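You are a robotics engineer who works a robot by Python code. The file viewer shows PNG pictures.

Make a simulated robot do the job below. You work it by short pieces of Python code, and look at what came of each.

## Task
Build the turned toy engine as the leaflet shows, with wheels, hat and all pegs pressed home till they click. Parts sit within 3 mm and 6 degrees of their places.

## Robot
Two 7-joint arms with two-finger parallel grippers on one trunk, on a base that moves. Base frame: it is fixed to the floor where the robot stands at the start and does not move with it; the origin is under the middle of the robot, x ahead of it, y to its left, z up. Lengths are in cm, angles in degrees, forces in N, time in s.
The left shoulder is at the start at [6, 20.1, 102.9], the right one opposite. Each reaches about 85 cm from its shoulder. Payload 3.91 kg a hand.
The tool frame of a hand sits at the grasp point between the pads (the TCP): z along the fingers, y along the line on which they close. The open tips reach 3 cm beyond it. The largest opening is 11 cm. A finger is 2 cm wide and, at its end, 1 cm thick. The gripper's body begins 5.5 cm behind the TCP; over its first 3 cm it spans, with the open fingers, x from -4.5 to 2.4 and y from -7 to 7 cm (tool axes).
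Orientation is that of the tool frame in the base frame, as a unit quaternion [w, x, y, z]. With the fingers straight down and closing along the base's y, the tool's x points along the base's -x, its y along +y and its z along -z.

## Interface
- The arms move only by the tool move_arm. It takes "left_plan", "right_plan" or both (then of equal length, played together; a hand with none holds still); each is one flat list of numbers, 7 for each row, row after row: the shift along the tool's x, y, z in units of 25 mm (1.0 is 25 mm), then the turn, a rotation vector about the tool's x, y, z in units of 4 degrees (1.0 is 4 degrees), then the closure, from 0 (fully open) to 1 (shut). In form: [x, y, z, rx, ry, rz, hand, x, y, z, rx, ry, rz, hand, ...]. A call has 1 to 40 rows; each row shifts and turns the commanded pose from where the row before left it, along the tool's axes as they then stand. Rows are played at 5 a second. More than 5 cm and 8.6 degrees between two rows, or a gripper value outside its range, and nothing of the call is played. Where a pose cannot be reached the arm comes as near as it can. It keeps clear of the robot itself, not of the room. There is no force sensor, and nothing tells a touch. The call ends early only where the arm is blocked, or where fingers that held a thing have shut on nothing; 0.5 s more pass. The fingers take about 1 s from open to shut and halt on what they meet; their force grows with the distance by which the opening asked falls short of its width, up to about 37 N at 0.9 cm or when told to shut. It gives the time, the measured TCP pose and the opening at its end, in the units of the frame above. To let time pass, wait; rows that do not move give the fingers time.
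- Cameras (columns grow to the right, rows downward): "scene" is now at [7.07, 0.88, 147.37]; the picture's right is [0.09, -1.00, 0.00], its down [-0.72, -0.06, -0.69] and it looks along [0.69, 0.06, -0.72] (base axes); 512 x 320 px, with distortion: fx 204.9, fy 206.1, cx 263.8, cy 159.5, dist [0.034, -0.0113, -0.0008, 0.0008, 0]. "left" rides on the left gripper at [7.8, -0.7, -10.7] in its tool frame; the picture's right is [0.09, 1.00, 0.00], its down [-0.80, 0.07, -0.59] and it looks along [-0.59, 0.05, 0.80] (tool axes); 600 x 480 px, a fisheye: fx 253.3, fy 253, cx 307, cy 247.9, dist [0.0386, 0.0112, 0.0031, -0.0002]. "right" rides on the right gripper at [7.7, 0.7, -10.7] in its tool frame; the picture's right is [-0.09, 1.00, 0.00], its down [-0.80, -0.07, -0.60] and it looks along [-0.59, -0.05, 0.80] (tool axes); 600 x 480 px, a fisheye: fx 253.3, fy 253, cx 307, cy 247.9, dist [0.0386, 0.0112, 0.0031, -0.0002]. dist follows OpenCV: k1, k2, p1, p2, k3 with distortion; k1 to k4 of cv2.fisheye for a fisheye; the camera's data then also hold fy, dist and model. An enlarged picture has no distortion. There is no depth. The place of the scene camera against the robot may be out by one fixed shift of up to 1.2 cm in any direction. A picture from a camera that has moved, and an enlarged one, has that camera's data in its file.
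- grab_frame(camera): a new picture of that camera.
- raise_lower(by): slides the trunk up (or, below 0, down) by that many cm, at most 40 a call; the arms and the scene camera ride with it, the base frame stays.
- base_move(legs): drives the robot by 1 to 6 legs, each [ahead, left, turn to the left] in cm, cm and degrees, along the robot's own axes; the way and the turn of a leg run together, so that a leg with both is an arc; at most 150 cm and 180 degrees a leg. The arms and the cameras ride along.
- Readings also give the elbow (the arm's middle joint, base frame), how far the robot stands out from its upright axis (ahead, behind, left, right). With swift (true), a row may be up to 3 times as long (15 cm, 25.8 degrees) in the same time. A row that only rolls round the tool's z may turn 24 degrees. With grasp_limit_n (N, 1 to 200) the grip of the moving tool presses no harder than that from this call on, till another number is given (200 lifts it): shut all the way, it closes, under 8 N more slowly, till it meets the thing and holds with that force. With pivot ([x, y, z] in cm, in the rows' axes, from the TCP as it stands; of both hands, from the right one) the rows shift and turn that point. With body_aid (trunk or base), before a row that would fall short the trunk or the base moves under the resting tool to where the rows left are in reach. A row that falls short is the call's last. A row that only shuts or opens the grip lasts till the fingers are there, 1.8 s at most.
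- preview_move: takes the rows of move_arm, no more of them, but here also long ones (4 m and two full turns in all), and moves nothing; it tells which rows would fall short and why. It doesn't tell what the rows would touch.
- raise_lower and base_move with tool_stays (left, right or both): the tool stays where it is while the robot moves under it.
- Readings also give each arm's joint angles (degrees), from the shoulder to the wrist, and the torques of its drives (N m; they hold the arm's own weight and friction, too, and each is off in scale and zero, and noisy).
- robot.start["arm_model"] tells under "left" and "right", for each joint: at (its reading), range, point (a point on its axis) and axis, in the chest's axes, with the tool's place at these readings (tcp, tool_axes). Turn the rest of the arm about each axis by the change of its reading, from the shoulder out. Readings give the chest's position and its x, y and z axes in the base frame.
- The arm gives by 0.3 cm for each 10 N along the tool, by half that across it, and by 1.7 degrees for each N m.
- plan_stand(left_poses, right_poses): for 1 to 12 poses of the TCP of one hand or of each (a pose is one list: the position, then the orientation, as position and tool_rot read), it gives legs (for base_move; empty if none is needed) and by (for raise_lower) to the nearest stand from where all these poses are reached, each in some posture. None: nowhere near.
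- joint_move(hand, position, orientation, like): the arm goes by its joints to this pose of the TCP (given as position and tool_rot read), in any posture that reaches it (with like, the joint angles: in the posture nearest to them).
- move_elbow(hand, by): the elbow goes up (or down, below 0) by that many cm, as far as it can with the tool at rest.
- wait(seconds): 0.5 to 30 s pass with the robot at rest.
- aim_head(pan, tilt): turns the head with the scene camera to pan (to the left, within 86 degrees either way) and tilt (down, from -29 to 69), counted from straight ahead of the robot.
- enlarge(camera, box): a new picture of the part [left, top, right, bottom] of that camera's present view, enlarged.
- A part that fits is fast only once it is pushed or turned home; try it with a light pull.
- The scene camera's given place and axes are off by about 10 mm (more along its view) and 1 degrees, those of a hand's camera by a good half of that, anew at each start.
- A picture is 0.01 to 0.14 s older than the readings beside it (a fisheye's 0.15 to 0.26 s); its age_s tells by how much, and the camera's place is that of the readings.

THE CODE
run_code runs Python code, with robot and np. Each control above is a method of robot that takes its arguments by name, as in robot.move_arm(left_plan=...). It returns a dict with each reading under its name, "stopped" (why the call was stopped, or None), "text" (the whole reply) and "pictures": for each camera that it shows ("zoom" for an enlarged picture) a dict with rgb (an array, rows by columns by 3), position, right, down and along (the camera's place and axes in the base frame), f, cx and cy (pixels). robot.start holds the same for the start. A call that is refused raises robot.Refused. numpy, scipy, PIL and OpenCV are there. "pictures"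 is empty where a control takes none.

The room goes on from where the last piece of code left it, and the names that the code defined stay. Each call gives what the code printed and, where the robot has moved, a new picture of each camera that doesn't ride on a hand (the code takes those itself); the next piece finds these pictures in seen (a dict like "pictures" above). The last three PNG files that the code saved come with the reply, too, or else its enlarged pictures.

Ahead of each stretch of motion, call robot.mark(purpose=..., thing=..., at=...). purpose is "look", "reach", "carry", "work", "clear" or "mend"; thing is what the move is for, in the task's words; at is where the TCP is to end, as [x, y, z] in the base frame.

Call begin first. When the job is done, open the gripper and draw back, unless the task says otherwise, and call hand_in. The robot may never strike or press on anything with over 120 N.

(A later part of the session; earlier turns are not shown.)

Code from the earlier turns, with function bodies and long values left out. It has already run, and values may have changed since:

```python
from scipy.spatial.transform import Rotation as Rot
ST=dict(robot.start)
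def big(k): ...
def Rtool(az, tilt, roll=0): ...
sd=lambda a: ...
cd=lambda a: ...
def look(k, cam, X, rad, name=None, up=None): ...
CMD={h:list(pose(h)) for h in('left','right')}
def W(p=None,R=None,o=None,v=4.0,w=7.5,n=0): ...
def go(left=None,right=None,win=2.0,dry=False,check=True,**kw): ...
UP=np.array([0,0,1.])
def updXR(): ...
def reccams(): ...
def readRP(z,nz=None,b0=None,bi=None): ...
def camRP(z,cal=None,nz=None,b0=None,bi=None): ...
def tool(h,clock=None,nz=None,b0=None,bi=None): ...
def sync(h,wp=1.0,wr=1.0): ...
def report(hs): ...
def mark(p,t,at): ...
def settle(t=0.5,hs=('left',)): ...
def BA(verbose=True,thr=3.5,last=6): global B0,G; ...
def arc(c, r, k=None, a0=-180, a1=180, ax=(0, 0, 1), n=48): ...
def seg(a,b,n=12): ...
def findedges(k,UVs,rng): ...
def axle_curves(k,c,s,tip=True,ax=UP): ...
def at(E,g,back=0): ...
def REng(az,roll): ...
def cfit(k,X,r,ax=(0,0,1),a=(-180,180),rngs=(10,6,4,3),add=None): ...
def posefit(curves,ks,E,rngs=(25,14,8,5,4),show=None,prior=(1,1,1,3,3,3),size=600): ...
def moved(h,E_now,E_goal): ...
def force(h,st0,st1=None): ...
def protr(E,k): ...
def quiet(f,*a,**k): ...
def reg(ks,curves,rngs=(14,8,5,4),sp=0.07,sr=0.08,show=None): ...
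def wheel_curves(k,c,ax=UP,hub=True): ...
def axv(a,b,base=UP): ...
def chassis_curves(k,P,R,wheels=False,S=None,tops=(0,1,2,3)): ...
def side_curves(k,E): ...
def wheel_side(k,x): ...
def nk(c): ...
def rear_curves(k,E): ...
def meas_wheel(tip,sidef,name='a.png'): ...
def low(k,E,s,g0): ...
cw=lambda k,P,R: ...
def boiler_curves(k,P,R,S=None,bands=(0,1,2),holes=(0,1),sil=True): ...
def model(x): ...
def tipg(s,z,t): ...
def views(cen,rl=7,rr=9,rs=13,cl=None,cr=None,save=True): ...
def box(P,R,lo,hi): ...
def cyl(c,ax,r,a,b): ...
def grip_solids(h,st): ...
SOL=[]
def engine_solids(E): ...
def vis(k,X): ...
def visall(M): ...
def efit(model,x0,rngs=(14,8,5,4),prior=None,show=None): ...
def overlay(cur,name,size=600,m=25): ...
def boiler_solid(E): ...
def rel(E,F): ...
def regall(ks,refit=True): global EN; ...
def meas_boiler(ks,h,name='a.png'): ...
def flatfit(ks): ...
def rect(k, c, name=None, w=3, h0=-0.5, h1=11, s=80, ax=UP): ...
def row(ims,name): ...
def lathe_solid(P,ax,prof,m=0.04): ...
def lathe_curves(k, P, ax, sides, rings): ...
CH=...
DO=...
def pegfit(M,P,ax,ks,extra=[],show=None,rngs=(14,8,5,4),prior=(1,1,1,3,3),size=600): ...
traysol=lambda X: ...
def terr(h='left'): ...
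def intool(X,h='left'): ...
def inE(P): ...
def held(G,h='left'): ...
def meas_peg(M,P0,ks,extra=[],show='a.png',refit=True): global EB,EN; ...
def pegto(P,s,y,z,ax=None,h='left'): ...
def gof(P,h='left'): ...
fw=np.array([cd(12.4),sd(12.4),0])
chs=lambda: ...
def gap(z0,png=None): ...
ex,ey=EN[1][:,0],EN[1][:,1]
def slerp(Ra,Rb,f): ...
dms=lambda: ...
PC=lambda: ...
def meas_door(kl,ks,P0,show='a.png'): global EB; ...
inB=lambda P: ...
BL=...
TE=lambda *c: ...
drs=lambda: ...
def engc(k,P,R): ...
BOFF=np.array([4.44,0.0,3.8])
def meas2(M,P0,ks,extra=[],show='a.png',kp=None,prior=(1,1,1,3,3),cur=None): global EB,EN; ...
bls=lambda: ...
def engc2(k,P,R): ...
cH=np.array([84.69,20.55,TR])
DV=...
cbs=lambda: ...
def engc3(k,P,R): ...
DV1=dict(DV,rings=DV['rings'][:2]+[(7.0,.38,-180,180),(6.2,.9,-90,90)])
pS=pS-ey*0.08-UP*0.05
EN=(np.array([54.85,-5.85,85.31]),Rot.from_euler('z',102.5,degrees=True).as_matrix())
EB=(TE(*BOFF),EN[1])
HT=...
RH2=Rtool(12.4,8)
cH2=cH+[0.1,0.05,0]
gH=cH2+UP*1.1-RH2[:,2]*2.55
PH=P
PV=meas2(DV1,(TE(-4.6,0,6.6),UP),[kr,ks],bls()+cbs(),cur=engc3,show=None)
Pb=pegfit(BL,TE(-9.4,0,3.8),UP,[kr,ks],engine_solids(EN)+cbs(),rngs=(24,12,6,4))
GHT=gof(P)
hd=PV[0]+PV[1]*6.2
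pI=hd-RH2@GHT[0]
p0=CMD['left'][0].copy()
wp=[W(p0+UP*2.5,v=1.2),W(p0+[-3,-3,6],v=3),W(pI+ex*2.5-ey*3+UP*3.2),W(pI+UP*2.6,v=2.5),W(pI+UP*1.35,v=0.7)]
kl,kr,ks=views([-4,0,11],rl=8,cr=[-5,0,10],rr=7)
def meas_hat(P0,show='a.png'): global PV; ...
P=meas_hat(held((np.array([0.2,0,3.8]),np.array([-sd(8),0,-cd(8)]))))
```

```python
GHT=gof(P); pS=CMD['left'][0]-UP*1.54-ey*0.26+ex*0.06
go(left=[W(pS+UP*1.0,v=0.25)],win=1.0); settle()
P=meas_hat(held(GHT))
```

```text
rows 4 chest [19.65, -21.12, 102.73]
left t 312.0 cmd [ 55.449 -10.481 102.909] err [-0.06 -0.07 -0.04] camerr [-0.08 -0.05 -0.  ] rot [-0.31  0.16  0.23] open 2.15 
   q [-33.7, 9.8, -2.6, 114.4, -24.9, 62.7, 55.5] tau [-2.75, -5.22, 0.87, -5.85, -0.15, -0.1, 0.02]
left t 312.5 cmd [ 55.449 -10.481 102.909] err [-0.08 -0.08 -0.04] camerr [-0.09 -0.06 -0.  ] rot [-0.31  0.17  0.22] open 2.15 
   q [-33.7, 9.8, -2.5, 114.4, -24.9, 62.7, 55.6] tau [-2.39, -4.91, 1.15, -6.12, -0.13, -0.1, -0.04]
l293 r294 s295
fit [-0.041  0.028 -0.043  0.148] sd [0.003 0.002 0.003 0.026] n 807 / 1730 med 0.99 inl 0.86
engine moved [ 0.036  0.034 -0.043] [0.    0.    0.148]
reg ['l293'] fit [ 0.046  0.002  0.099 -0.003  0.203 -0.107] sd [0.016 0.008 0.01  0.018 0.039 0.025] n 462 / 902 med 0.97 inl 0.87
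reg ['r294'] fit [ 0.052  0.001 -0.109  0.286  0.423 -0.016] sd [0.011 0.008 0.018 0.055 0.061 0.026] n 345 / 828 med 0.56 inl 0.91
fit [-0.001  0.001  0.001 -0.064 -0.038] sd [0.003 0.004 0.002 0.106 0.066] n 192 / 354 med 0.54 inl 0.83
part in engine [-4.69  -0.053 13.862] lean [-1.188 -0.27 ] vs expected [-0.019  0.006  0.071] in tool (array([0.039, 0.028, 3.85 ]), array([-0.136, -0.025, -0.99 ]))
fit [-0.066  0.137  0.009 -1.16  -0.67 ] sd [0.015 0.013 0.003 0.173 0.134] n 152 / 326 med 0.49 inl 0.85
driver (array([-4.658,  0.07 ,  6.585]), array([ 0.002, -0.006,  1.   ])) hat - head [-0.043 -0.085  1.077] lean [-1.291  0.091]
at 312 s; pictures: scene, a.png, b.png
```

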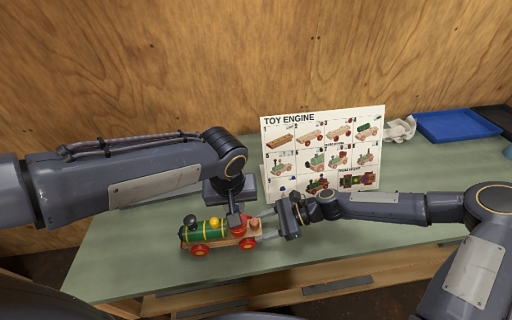

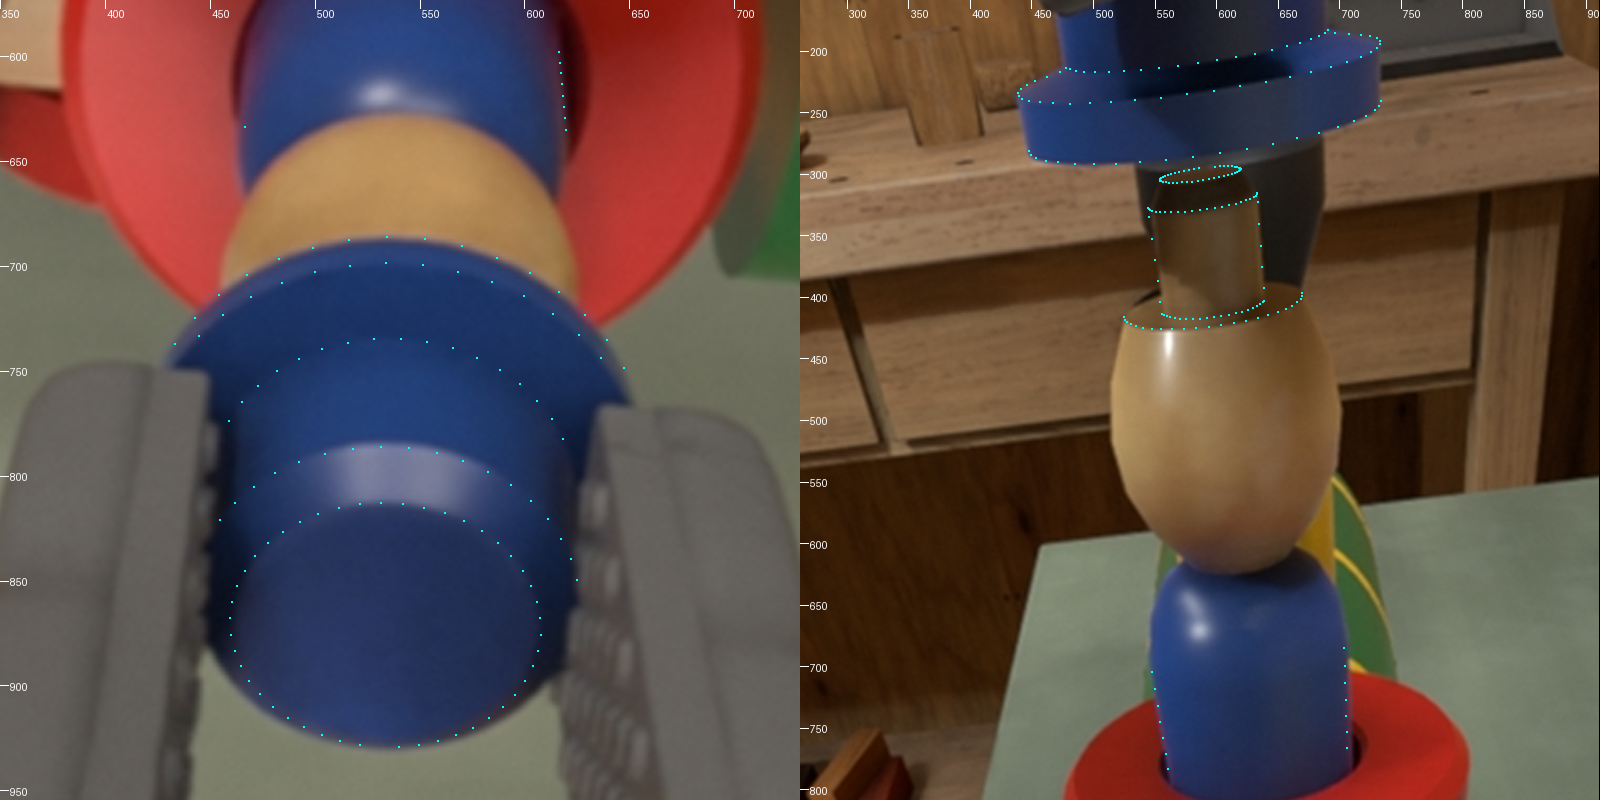

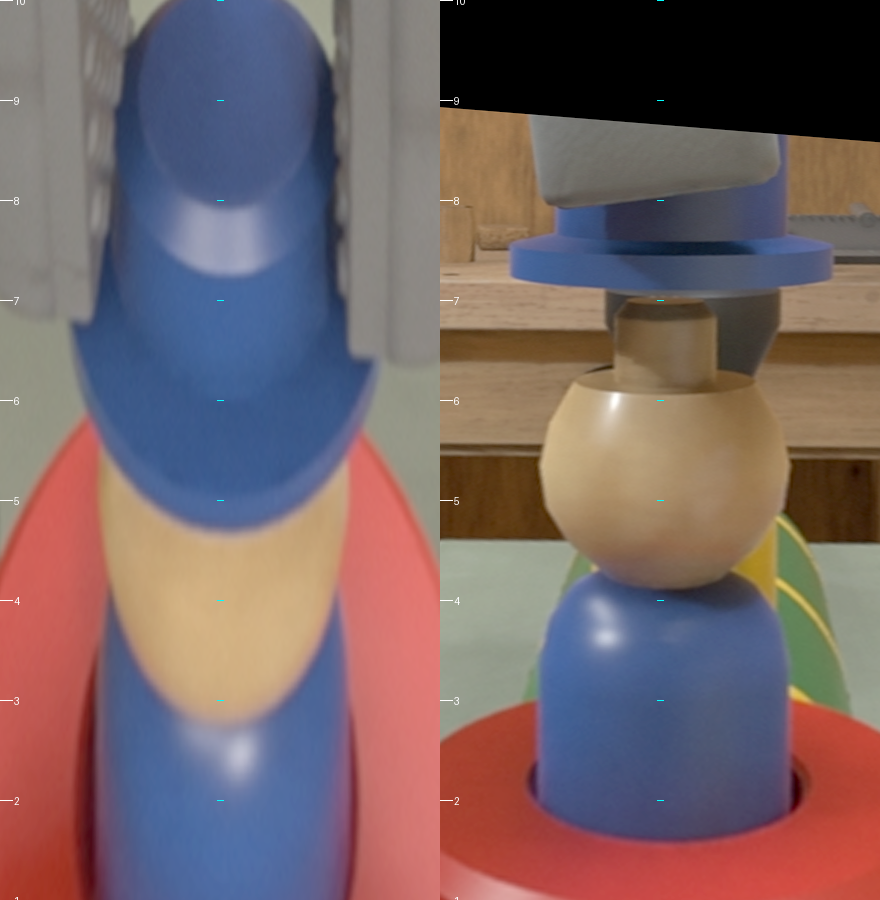

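```python
GHT=gof(P); st0=dict(ST); pS=CMD['left'][0]-UP*1.07+ey*0.05+ex*0.03
go(left=[W(pS+UP*0.35,v=0.22)],win=1.0); F=force('left',st0); print(F); assert abs(F[2])<7
mark('work','hat',pS)
go(left=[W(pS-UP*0.7+fw*0.04,v=0.27),W(n=1)],win=1.0); print(force('left',st0))
P=meas_hat(held(GHT))
```

```text
rows 5 chest [19.65, -21.12, 102.73]
left t 313.7 cmd [ 55.393 -10.463 102.189] err [ 0.01 -0.05  0.02] camerr [ 0.1 -0.3  0.1] rot [-0.24  0.18  0.19] open 2.15 
   q [-33.5, 10.4, -2.7, 115.1, -25.2, 61.3, 55.9] tau [-2.28, -5.03, 0.89, -5.82, -0.22, -0.14, -0.06]
[ 0.5  0.3 -1. ]
rows 6 chest [19.44, -21.15, 102.85]
left t 315.0 cmd [ 55.432 -10.454 101.139] err [-0.11 -0.22  0.68] camerr [-0.   -0.27  0.79] rot [-0.39 -0.21  0.28] open 2.15 
   q [-33.4, 10.7, -2.8, 115.8, -25.6, 60.2, 56.3] tau [-1.0, 0.34, -0.58, -1.01, 0.19, -0.13, -0.01]
[  1.5  -0.9 -19.1]
l296 r297 s298
fit [ 0.078 -0.162  0.093 -0.175] sd [0.003 0.003 0.003 0.025] n 842 / 1730 med 1.87 inl 0.57
engine moved [-0.175 -0.042  0.093] [ 0.     0.    -0.175]
reg ['l296'] fit [ 0.008  0.021  0.112  0.006  0.393 -0.373] sd [0.014 0.01  0.01  0.021 0.037 0.028] n 439 / 902 med 0.94 inl 0.86
reg ['r297'] fit [ 0.054 -0.13   0.011  0.259  0.336 -0.184] sd [0.011 0.009 0.016 0.051 0.06  0.025] n 406 / 828 med 0.86 inl 0.90
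fit [-0.002  0.001  0.    -0.029 -0.049] sd [0.006 0.006 0.003 0.149 0.144] n 195 / 354 med 0.96 inl 0.83
part in engine [-4.719 -0.016 12.765] lean [-0.947  0.055] vs expected [-0.024  0.063  0.035] in tool (array([0.031, 0.028, 3.865]), array([-0.134, -0.022, -0.991]))
fit [-0.009 -0.019 -0.024  0.702  0.09 ] sd [0.012 0.011 0.035 0.191 0.28 ] n 111 / 326 med 1.26 inl 0.68
driver (array([-4.793,  0.041,  7.998]), array([ 0.054, -0.015,  0.998])) hat - head [-0.263  0.036 -1.423] lean [-4.063  0.923]
at 315 s; pictures: scene, a.png, b.png
```

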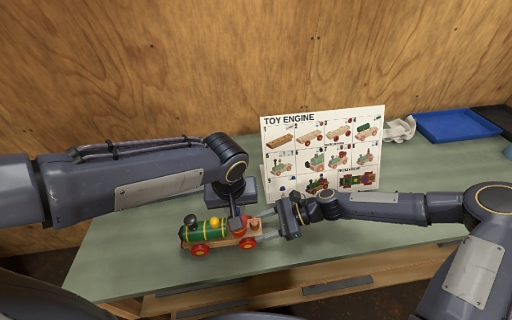

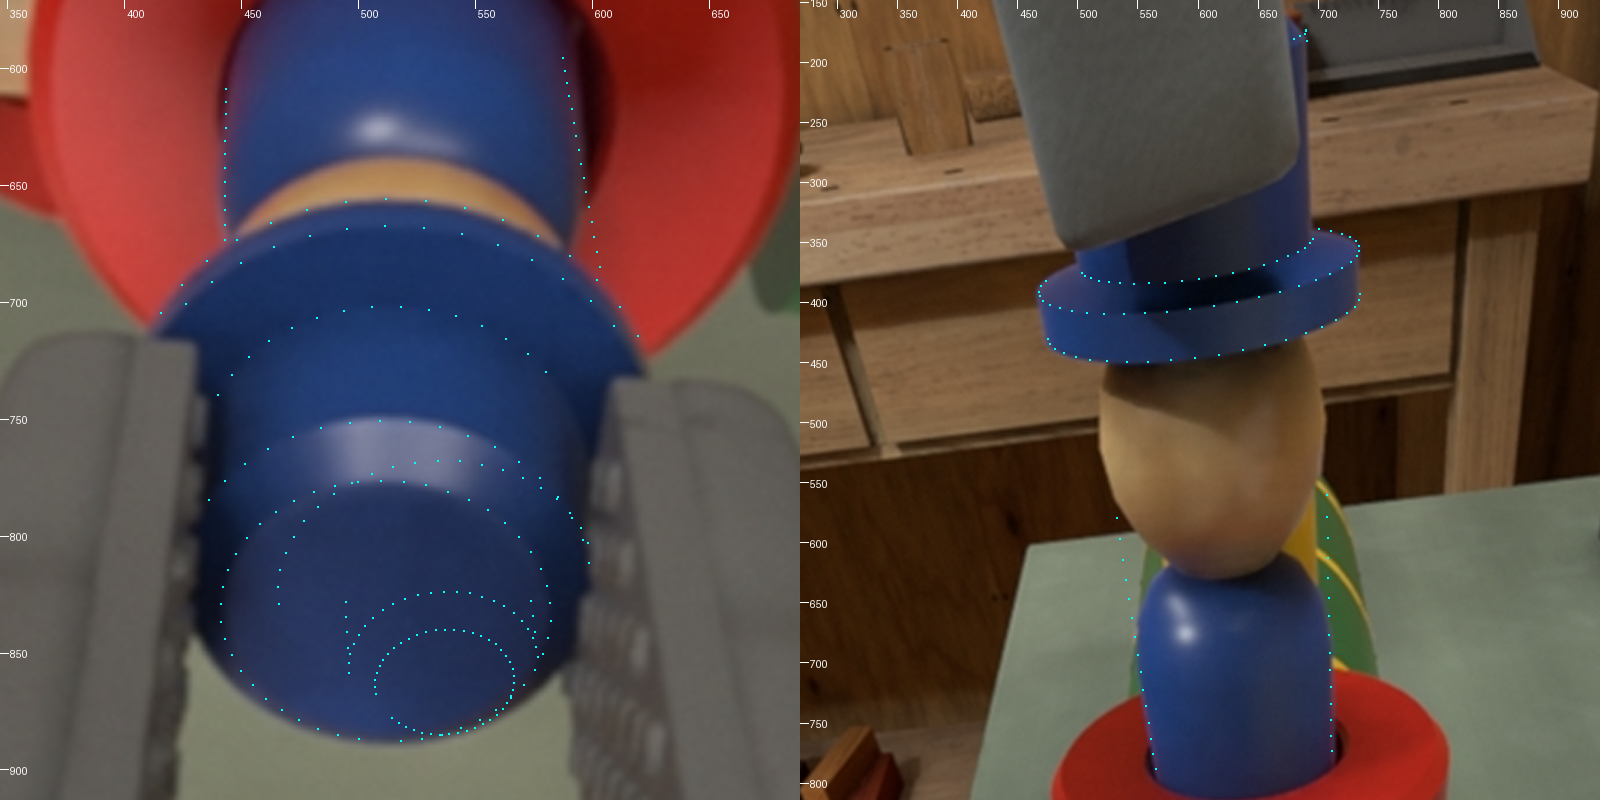

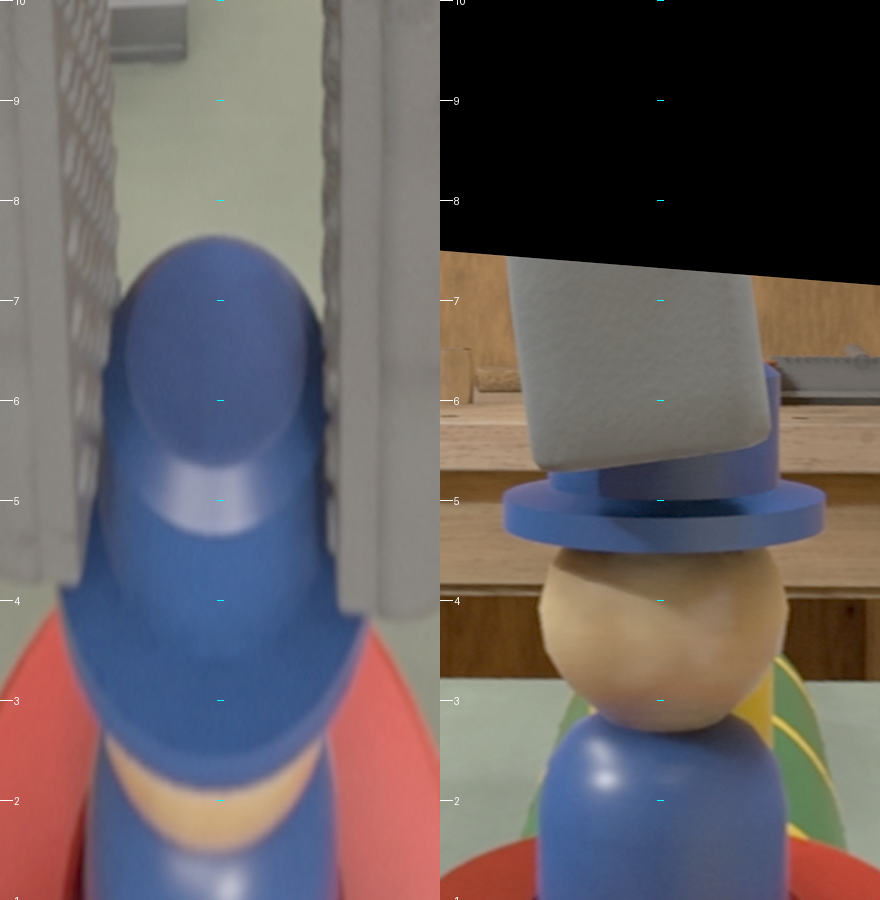

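```python
PV=(TE(-4.66,0.04,6.59),UP)
mark('work','hat',pS+UP*0.5)
go(left=[W(pS-UP*0.1,v=0.35)],win=1.0)
go(left=[W(n=2),W(pS+UP*0.5,v=0.22),W(n=1)],win=1.0,grasp_limit_n=4); print(force('left',st0))
kl,kr,ks=views([-4,0,11],rl=8,cr=[-5,0,11],rr=7,save=False)
P=meas2(HT,(TE(-4.7,0,13.0),UP),[kl,kr],bls()+cbs()+[lathe_solid(*PV,DV['prof'],-0.05)],cur=engc3,show=None)
row([rect(k,PV[0],w=2.8,h0=0,h1=9,s=100) for k in('r297',kr)],'b.png')
```

```text
rows 3 chest [19.66, -21.07, 102.94]
left t 315.9 cmd [ 55.393 -10.463 101.739] err [ 0.06 -0.06  0.13] camerr [-0.01 -0.17  0.12] rot [-0.32 -0.03  0.29] open 2.15 
   q [-33.3, 10.6, -2.8, 115.6, -25.4, 60.5, 56.0] tau [-1.51, -4.54, 0.26, -4.89, -0.08, -0.08, -0.08]
rows 7 chest [19.68, -21.06, 102.96]
left t 317.5 cmd [ 55.393 -10.463 102.339] err [-0.05 -0.2  -0.04] camerr [ 0.06 -0.15  0.07] rot [0.12 0.06 0.3 ] open 2.28 
   q [-33.7, 10.3, -2.5, 115.0, -25.5, 61.9, 56.2] tau [-3.12, -4.43, 1.43, -6.25, -0.14, -0.06, 0.01]
[-0.4 -0.3  0.8]
l299 r300 s301
fit [ 0.012  0.08  -0.003 -0.293] sd [0.003 0.003 0.004 0.025] n 807 / 1730 med 1.74 inl 0.57
engine moved [ 0.076 -0.029 -0.003] [ 0.     0.    -0.293]
reg ['l299'] fit [-0.009  0.021  0.098  0.082  0.454 -0.686] sd [0.014 0.026 0.01  0.06  0.036 0.033] n 474 / 902 med 0.94 inl 0.86
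reg ['r300'] fit [-0.002 -0.123 -0.007  0.271  0.422 -0.51 ] sd [0.01  0.009 0.016 0.054 0.057 0.03 ] n 352 / 828 med 0.75 inl 0.90
fit [ 0.    -0.002 -0.     0.076  0.021] sd [0.004 0.005 0.003 0.181 0.134] n 197 / 354 med 1.03 inl 0.76
part in engine [-4.704 -0.121 13.086] lean [-0.239 -0.043] vs expected [ 0.072 -0.125  0.083] in tool (array([-0.045,  0.007,  4.009]), array([-0.132,  0.001, -0.991]))
at 318 s; pictures: scene, b.png
```

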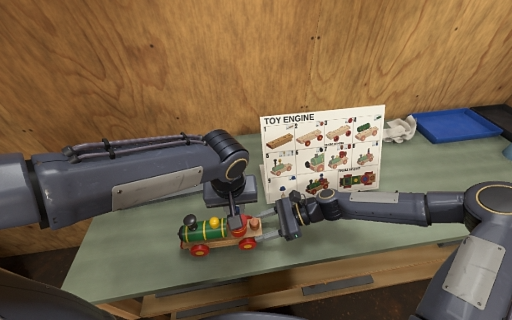

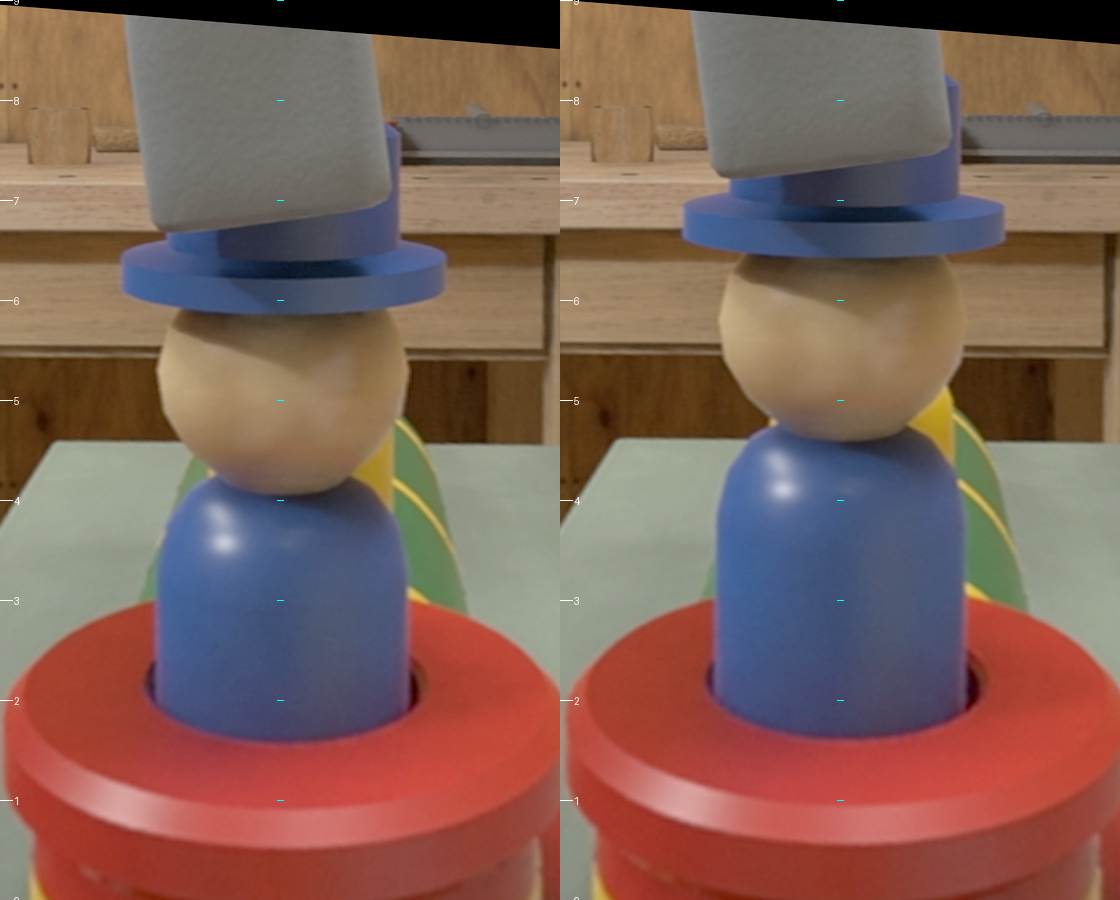

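```python
mark('work','driver',pS)
go(left=[W(pS+ex*0.06,v=0.25),W(pS+ex*0.06-UP*0.8+fw*0.04,v=0.3),W(n=1)],win=1.0,grasp_limit_n=200); print(force('left',st0))
# did chimney and dome move against the chassis between the door's press (s228) and its pull (s230)?
Es=(EN,EB)
for k,d in(('s228',-0.5),('s230',0.1)):
    EN=(np.array([54.88,-5.87,85.3])+ex*d,Rot.from_euler('z',102.4,degrees=True).as_matrix()); EB=(TE(*BOFF),EN[1])
    SOL[:]=engine_solids(EN)+[boiler_solid(EB),lathe_solid(TE(7.3,0,8.63),UP,CH['prof'],0.05),lathe_solid(TE(1.5,0,8.63),UP,DO['prof'],0.05)]+drs()
    def one(c): return quiet(efit,lambda x:[(kk,X+ex*x[0]+ey*x[1]) for kk,X in c],[0,0],rngs=(24,12,6,4))+[d,0]
    buf=[(k,seg(TE(11.2,2.75,3.8),TE(11.2,1.6,3.8))),(k,seg(TE(11.2,2.8,3.7),TE(11.2,2.8,2.3))),(k,seg(TE(10.8,2.8,2.2),TE(9.6,2.8,2.2)))]
    print(k,'chassis',one(buf),'boiler',one(boiler_curves(k,*EB,holes=())),'chimney',one(lathe_curves(k,TE(7.3,0,8.63),UP,CH['sides'][1:],CH['rings'])),'dome',one(lathe_curves(k,TE(1.5,0,8.63),UP,DO['sides'][1:],DO['rings'])))
EN,EB=Es
```

```text
rows 7 chest [19.62, -21.08, 102.99]
left t 319.0 cmd [ 55.42  -10.396 101.039] err [ 0.12 -0.19  0.78] camerr [ 0.06 -0.16  0.78] rot [-0.27 -0.09  0.15] open 2.19 
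   q [-33.2, 10.5, -2.8, 115.9, -25.7, 60.1, 56.1] tau [-1.21, -0.75, -0.07, -0.51, 0.24, -0.03, -0.05]
[  0.4  -1.  -18. ]
s228 chassis [-0.404  0.004] boiler [-0.528  0.02 ] chimney [-0.422  0.041] dome [-0.416  0.024]
s230 chassis [0.206 0.037] boiler [0.244 0.066] chimney [0.216 0.091] dome [0.235 0.06 ]
at 319 s; pictures: scene
```

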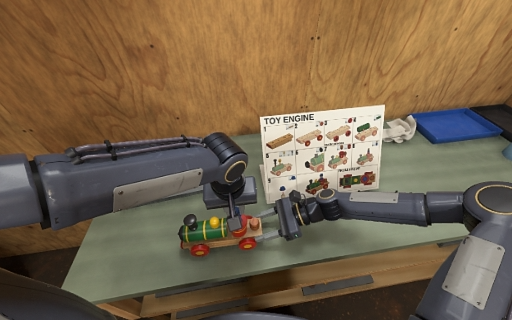

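```python
EN=(np.array([54.86,-5.88,85.32]),Rot.from_euler('z',102.4,degrees=True).as_matrix()); EB=(TE(*BOFF),EN[1])
e=np.array([-0.03,-0.08,0.0]); pD=TE(1.5,0,9.55)-RH2[:,2]*2.55-e; pC=TE(7.3,0,12.38)-RH2[:,2]*1.8-e; pS=pS+ex*0.06
mark('clear','hat',pS+UP*1.8)
go(left=[W(pS,v=0.4),W(o=3.7,n=1),W(n=2),W(pS+UP*1.8,v=0.9)],win=1.0)
mark('reach','dome',pD)
up=lambda p,z:np.array([p[0],p[1],z])
go(left=[W(up(pD,pS[2]+1.8),v=2.0),W(n=1),W(pD,v=1.5)],win=1.5); settle()
kl,kr,ks=views([1.5,0,9],rl=7,cr=[-3,0,10],rr=8,save=False); big(kl).save('b.png')
dvs=lambda:[lathe_solid(TE(-4.62,0,6.6),UP,DV['prof'],-0.1),lathe_solid(TE(-4.62,0,12.8),UP,HT['prof'],-0.1)]
P=meas2(DO,(TE(1.5,0,8.63),UP),[kl,kr,ks],bls()+cbs()+dvs(),cur=engc3,kp=[kl],show=None,prior=(1,1,.02,.01,.01)) if 0 else None
SOL[:]=engine_solids(EN)+[boiler_solid(EB)]+chs()+dms()+drs()+bls()+cbs()+dvs()
x=efit(lambda x:engc3(kl,EN[0]+x,EN[1]),[0,0,0],rngs=(20,10,6,4)); print(intool(TE(1.5,0,9.55)+x))
```

```text
rows 9 chest [19.68, -21.06, 102.96]
left t 321.9 cmd [ 55.38  -10.404 103.639] err [-0.05  0.09  0.15] camerr [-0.04  0.04  0.09] rot [-0.14  0.23  0.2 ] open 3.69 
   q [-33.7, 8.8, -2.2, 113.7, -24.7, 64.4, 55.2] tau [-2.07, -5.28, 0.9, -5.66, -0.19, -0.16, -0.12]
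rows 10 chest [19.68, -21.05, 102.96]
left t 324.2 cmd [54.221 -4.411 97.395] err [0.18 0.03 0.04] camerr [-0.04  0.02  0.24] rot [-0.16  0.28  0.34] open 3.69 
   q [-26.2, 6.9, -7.7, 124.9, -28.7, 51.4, 48.9] tau [-2.08, -4.53, 1.05, -5.01, -0.15, -0.19, -0.03]
left t 324.7 cmd [54.221 -4.411 97.395] err [0.18 0.03 0.07] camerr [-0.04  0.01  0.28] rot [-0.19  0.24  0.32] open 3.69 
   q [-26.2, 6.8, -7.7, 124.9, -28.7, 51.4, 48.8] tau [-2.31, -4.44, 0.91, -5.28, -0.11, -0.08, -0.02]
l302 r303 s304
fit [-0.06   0.016  0.07 ] sd [0.003 0.002 0.006] n 309 / 882 med 1.06 inl 0.82
[ 0.08  -0.057  2.747]
at 325 s; pictures: scene, b.png
```

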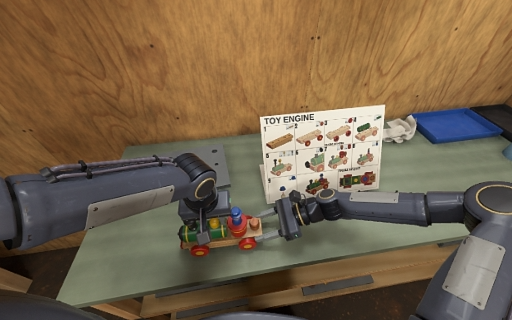

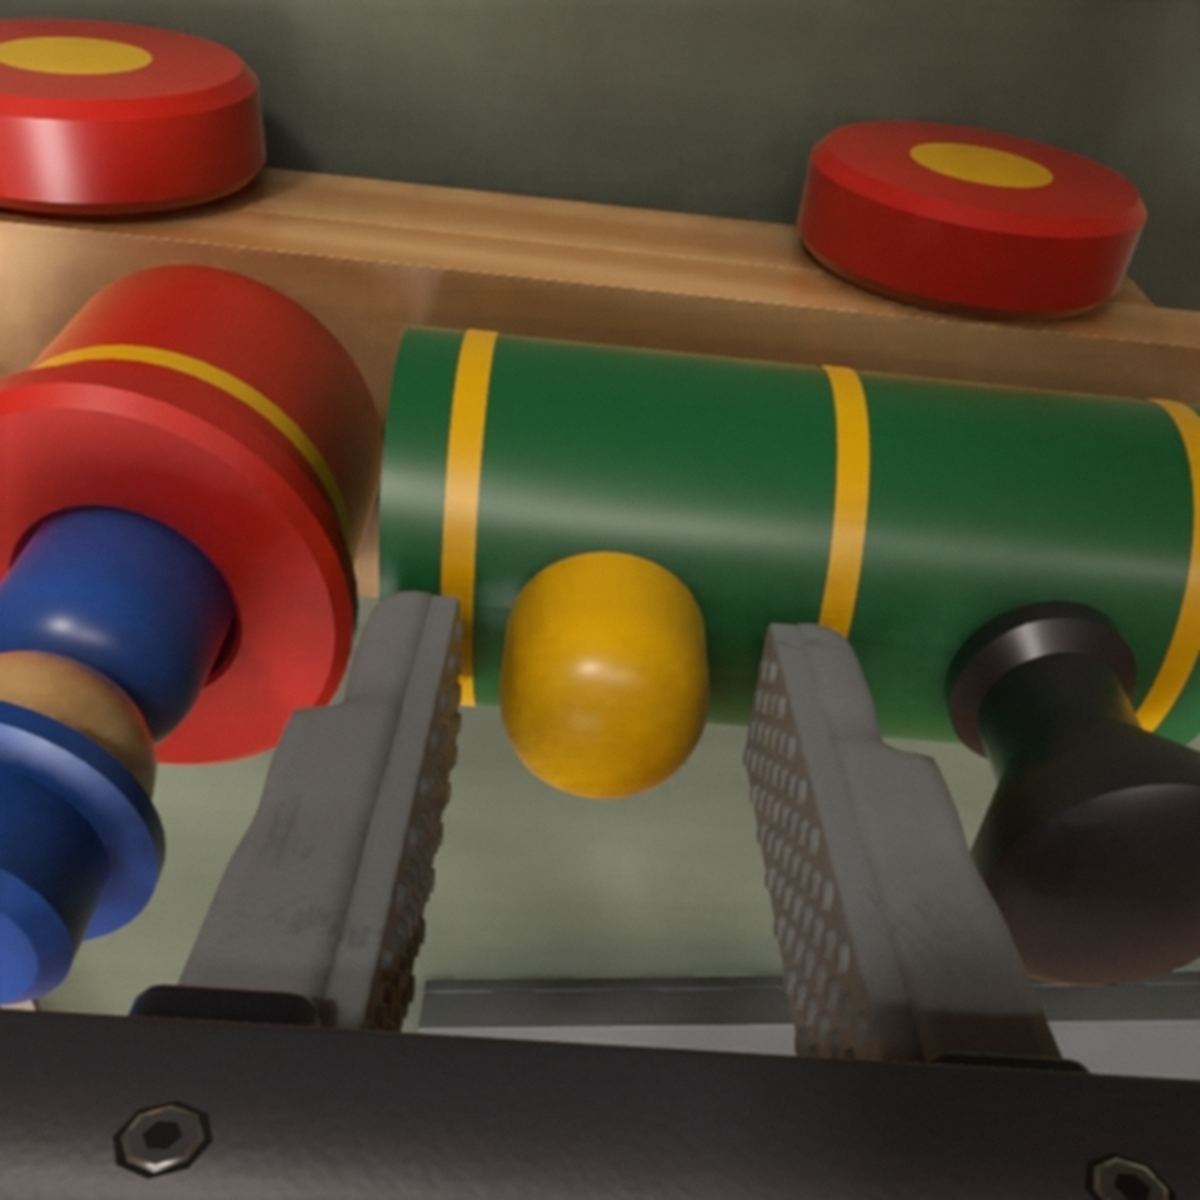

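```python
mark('work','dome',pD+UP*0.3)
pD=pD-UP*0.22-ex*0.05
go(left=[W(pD,o=3.2,n=1)],win=0.9,grasp_limit_n=4)
go(left=[W(o=0)],win=0.9); st0=dict(ST)
ka=nk('l'); look(ka,'left',TE(1.5,0,9),4); ksa=nk('s'); look(ksa,'scene',TE(2,0,8),5)
go(left=[W(n=1),W(pD+UP*0.6,v=0.22),W(n=1)],win=1.0); print(force('left',st0))
kb=nk('l'); look(kb,'left',TE(1.5,0,9),4); ksb=nk('s'); look(ksb,'scene',TE(2,0,8),5)
row([rect(k,TE(1.5,0,8.63),w=4,h0=-7,h1=5,s=70) for k in(ka,kb)],'a.png'); row([big(k).resize((800,500)) for k in(ksa,ksb)],'b.png')
```

```text
rows 2 chest [19.68, -21.05, 102.96]
left t 325.7 cmd [54.232 -4.46  97.175] err [-0.08  0.03  0.02] camerr [-0.09 -0.03  0.06] rot [-0.13 -0.21  0.29] open 3.27 
   q [-26.2, 7.1, -7.7, 125.6, -29.4, 50.2, 49.7] tau [-2.39, -4.25, 1.03, -5.15, -0.13, -0.09, -0.04]
rows 1 chest [19.68, -21.05, 102.96]
left t 327.4 cmd [54.232 -4.46  97.175] err [-0.1   0.02 -0.01] camerr [-0.15 -0.07  0.  ] rot [ 0.   -0.04  0.05] open 2.55 
   q [-26.2, 7.2, -7.7, 125.5, -29.2, 50.4, 49.3] tau [-2.4, -4.49, 1.37, -5.64, -0.02, -0.13, -0.05]
rows 6 chest [19.69, -21.04, 102.96]
left t 328.7 cmd [54.232 -4.46  97.775] err [ 0.14 -0.01 -0.26] camerr [-0.15 -0.12 -0.  ] rot [-0.12  0.02 -0.11] open 2.55 
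   q [-26.3, 6.6, -7.5, 125.1, -28.9, 51.5, 49.0] tau [-2.92, -5.9, 1.5, -6.88, -0.13, -0.13, -0.04]
[-0.3  0.5  5.1]
at 329 s; pictures: scene, a.png, b.png
```

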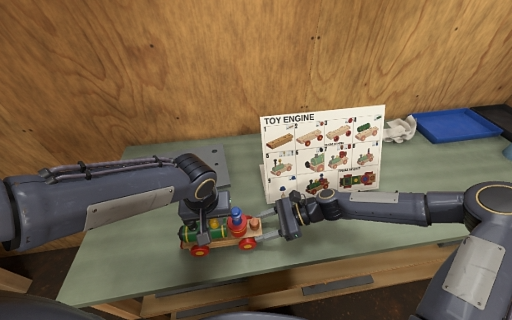

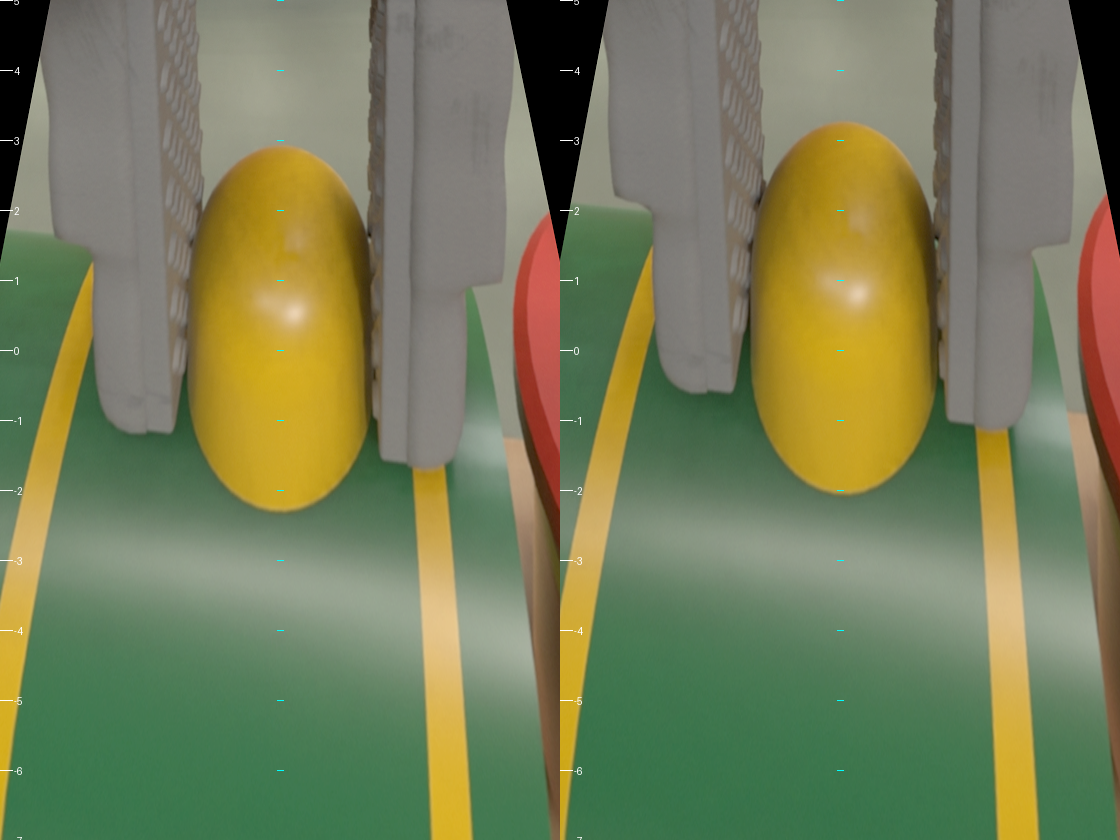

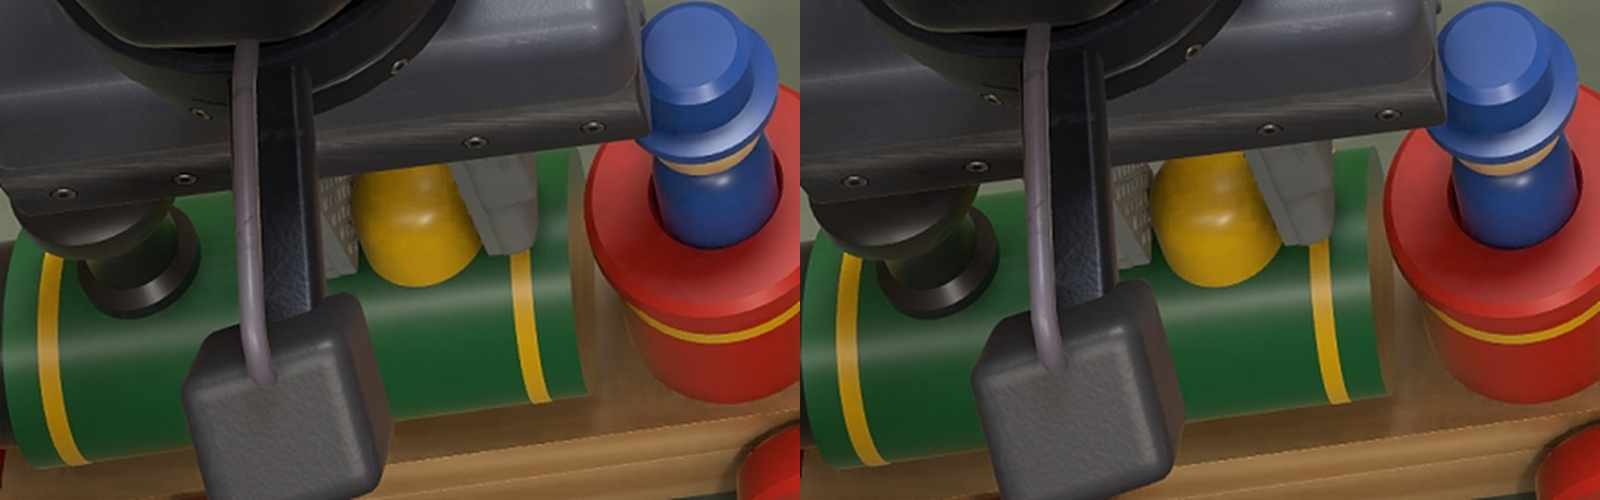

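```python
pC=pC-ex*0.05-UP*0.1; zt=pC[2]+2.6
mark('reach','chimney',pC)
go(left=[W(o=3.7,n=1),W(n=2),W(up(pD,zt),v=1.6),W(n=1),W(up(pC,zt),o=4.2,v=2.0),W(n=1),W(pC,v=1.2)],win=1.3,grasp_limit_n=200); settle()
kl=nk('l'); look(kl,'left',TE(7.3,0,10.5),6,'c.png')
P=pegfit(CH,TE(7.3,0,8.63),UP,[kl],[boiler_solid(EB)],prior=(1,1,1,.01,.01),rngs=(30,14,6,4)); t=intool(P[0]+UP*3.75); print(t); assert abs(t[1])<0.2 and abs(t[0])<0.5
mark('work','chimney',pC+UP*0.6)
pC=pC+RH2[:,1]*t[1]
go(left=[W(pC,o=3.7,n=1)],win=0.9,grasp_limit_n=4)
go(left=[W(o=0)],win=0.9); st0=dict(ST)
ksa=nk('s'); look(ksa,'scene',TE(6,0,8),5)
go(left=[W(n=1),W(pC+UP*0.6,v=0.22),W(n=1)],win=1.0); print(force('left',st0))
ksb=nk('s'); look(ksb,'scene',TE(6,0,8),5)
row([big(k).resize((880,550)) for k in(ksa,ksb)],'b.png')
```

```text
rows 14 chest [19.67, -21.04, 102.96]
left t 332.4 cmd [53.089  1.227 99.382] err [-0.17  0.04 -0.15] camerr [-0.07  0.03  0.05] rot [-0.11  0.09 -0.12] open 4.14 
   q [-21.5, -1.9, -11.5, 125.7, -28.3, 55.4, 37.3] tau [-1.01, -2.9, 0.92, -5.27, -0.21, -0.17, -0.06]
left t 332.9 cmd [53.089  1.227 99.382] err [-0.21  0.08 -0.16] camerr [-0.1   0.07  0.05] rot [-0.13  0.06 -0.1 ] open 4.14 
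   q [-21.4, -2.0, -11.5, 125.7, -28.4, 55.3, 37.3] tau [-1.65, -2.72, 1.21, -5.54, -0.11, -0.13, -0.04]
fit [-0.001 -0.001  0.001 -0.002  0.006] sd [0.008 0.003 0.011 0.01  0.017] n 140 / 211 med 0.57 inl 0.86
[-0.045 -0.083  1.625]
rows 2 chest [19.66, -21.04, 102.96]
left t 334.4 cmd [53.106  1.146 99.382] err [ 0.03  0.15 -0.05] camerr [-0.05 -0.05  0.01] rot [-0.15  0.22 -0.04] open 3.72 
   q [-21.5, -1.7, -11.4, 125.5, -28.3, 55.4, 37.4] tau [-2.09, -3.25, 1.46, -5.46, -0.08, -0.03, -0.02]
rows 1 chest [19.66, -21.04, 102.97]
left t 335.4 cmd [53.106  1.146 99.382] err [-0.13  0.06  0.07] camerr [-0.08  0.07 -0.03] rot [-0.14  0.23 -0.11] open 3.13 
   q [-21.5, -1.7, -11.4, 125.4, -28.2, 55.6, 37.3] tau [-1.41, -2.65, 1.29, -5.01, 0.12, -0.19, -0.07]
rows 6 chest [19.68, -21.03, 102.96]
left t 336.9 cmd [53.106  1.146 99.982] err [-0.13 -0.01 -0.15] camerr [-0.02  0.07 -0.2 ] rot [-0.15  0.19 -0.18] open 3.12 
   q [-21.6, -2.2, -11.2, 125.0, -27.9, 56.5, 37.0] tau [-2.07, -3.81, 1.63, -7.01, -0.25, 0.0, 0.0]
[-1.   1.8  7.8]
at 337 s; pictures: scene, c.png, b.png
```

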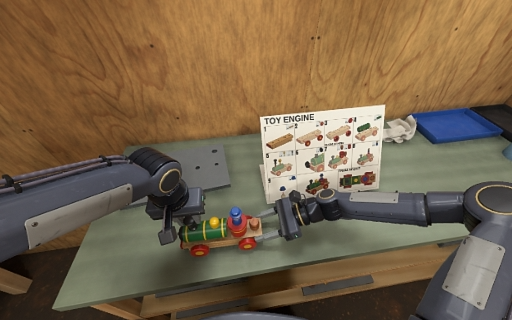

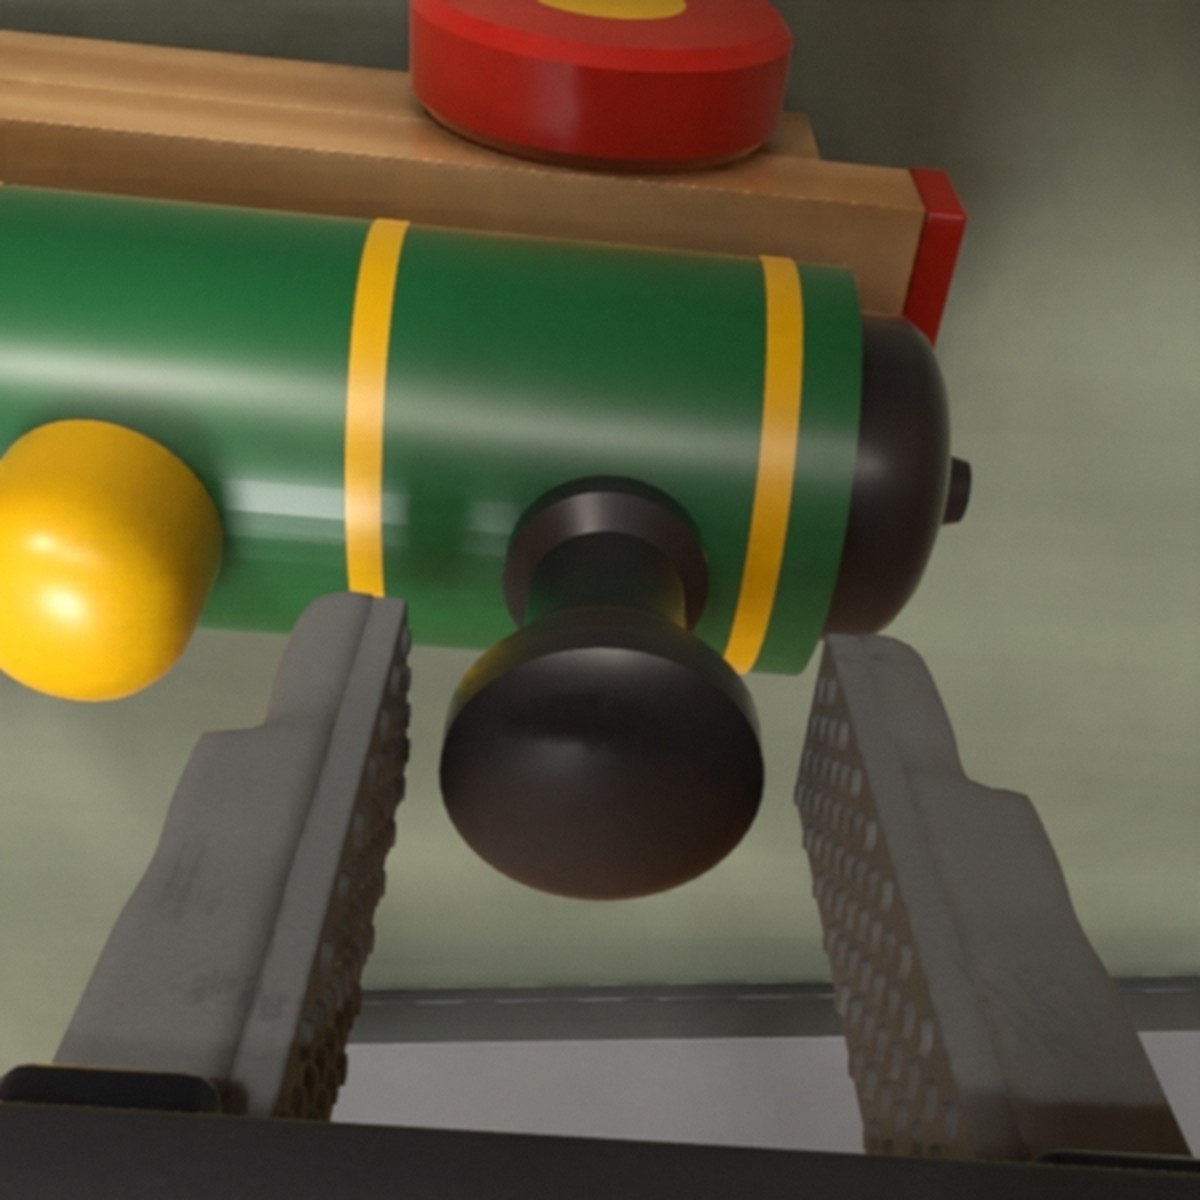

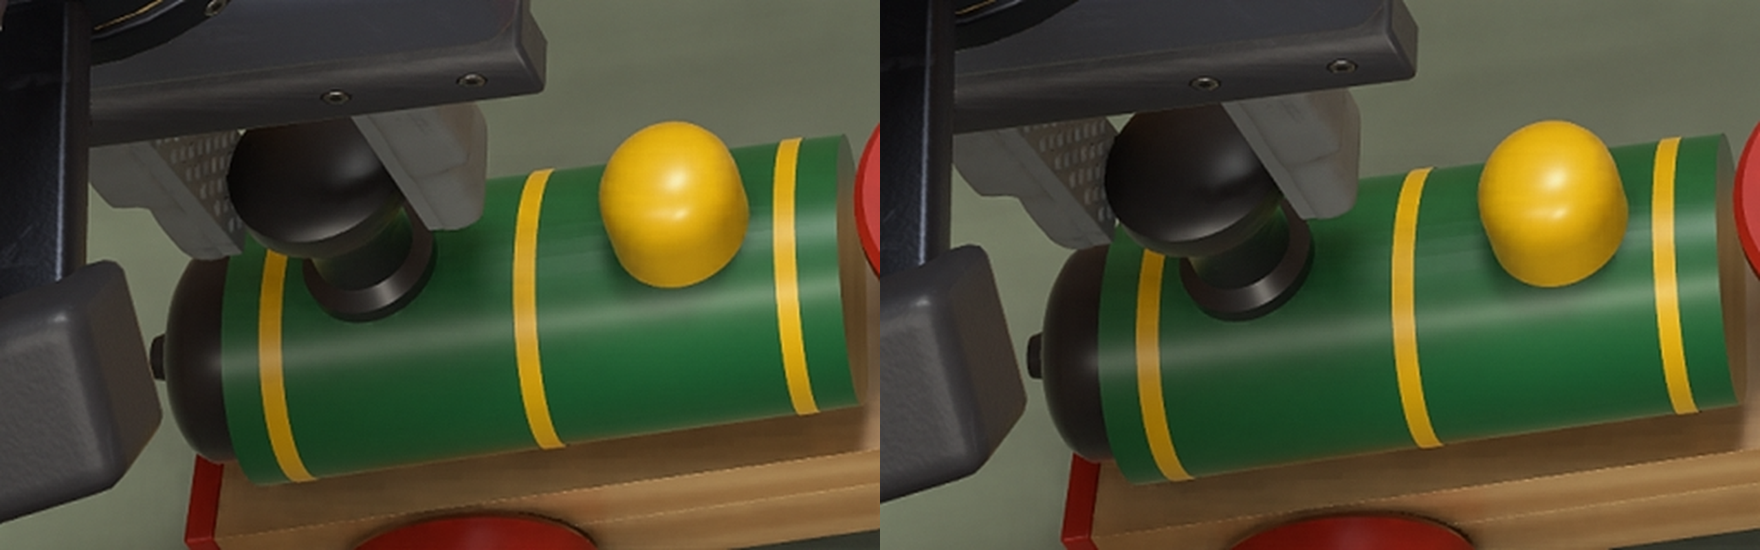

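```python
pl=CMD['left'][0].copy(); pr,Rr=CMD['right']; pr=pr.copy()
plE=pl+UP*10-ey*10+ex*3; prE=pr-Rr[:,2]*9+UP*2
mark('clear','toy engine',plE)
go(left=[W(o=5.5)],right=[W(o=7.6)],win=0.9,grasp_limit_n=200)
assert ST['left_opening']>4.5 and ST['right_opening']>6.8
go(left=[W(pl+UP*3.5,v=1.6),W(plE,o=8,v=3)],right=[W(pr-Rr[:,2]*4,v=1.4),W(prE,o=8,v=2)]); settle(hs=('left','right'))
kl,kr,ks=views([0,0,5],rl=14,cr=[-3,0,6],rr=11,rs=14)
```

```text
rows 1 chest [19.67, -21.04, 102.96]
left t 338.1 cmd [53.106  1.146 99.982] err [-0.09  0.01 -0.08] camerr [-0.07  0.05  0.05] rot [ 0.01 -0.16 -0.09] open 5.49 
   q [-21.7, -2.7, -11.1, 125.1, -28.2, 56.5, 37.3] tau [-1.67, -2.28, 0.87, -5.49, -0.1, -0.15, -0.01]
right t 338.1 cmd [ 57.39  -17.593  88.986] err [-0.03 -0.15  0.06] camerr [-0.04 -0.11  0.05] rot [0.01 0.01 0.07] open 7.6 
   q [29.8, 61.3, 43.9, 111.1, 16.8, 32.7, 65.0] tau [-4.77, -13.24, 5.7, 0.06, 0.58, 0.59, 0.1]
rows 9 chest [19.54, -21.05, 102.85]
left t 341.0 cmd [ 62.229   6.223 109.982] err [ 0.2  -0.01  0.05] camerr [ 0.06 -0.1   0.12] rot [-0.17  0.06 -0.12] open 7.96 
   q [-17.9, 5.3, -13.8, 95.0, -21.5, 74.1, 20.3] tau [-3.07, -5.54, 1.44, -6.17, -0.09, -0.13, 0.0]
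right t 341.0 cmd [ 59.151 -25.75   94.357] err [-0.07 -0.05  0.  ] camerr [-0.14 -0.02  0.07] rot [0.06 0.19 0.04] open 8.0 
   q [39.6, 49.1, 47.2, 109.3, 17.0, 49.0, 67.4] tau [-4.66, -12.19, 5.2, -1.12, 0.75, 0.34, 0.08]
left t 341.5 cmd [ 62.229   6.223 109.982] err [ 0.2  -0.01  0.05] camerr [ 0.06 -0.1   0.12] rot [-0.18  0.05 -0.12] open 7.96 
   q [-17.9, 5.3, -13.8, 95.0, -21.5, 74.1, 20.3] tau [-2.89, -4.98, 1.48, -6.42, -0.08, -0.15, -0.02]
right t 341.5 cmd [ 59.151 -25.75   94.357] err [-0.08 -0.04 -0.01] camerr [-0.15 -0.01  0.06] rot [0.06 0.2  0.05] open 8.0 
   q [39.6, 49.1, 47.2, 109.3, 17.0, 49.0, 67.4] tau [-4.42, -12.43, 5.08, -1.39, 0.7, 0.45, 0.05]
l312 r313 s314
at 342 s; pictures: scene, a.png, b.png, c.png
```

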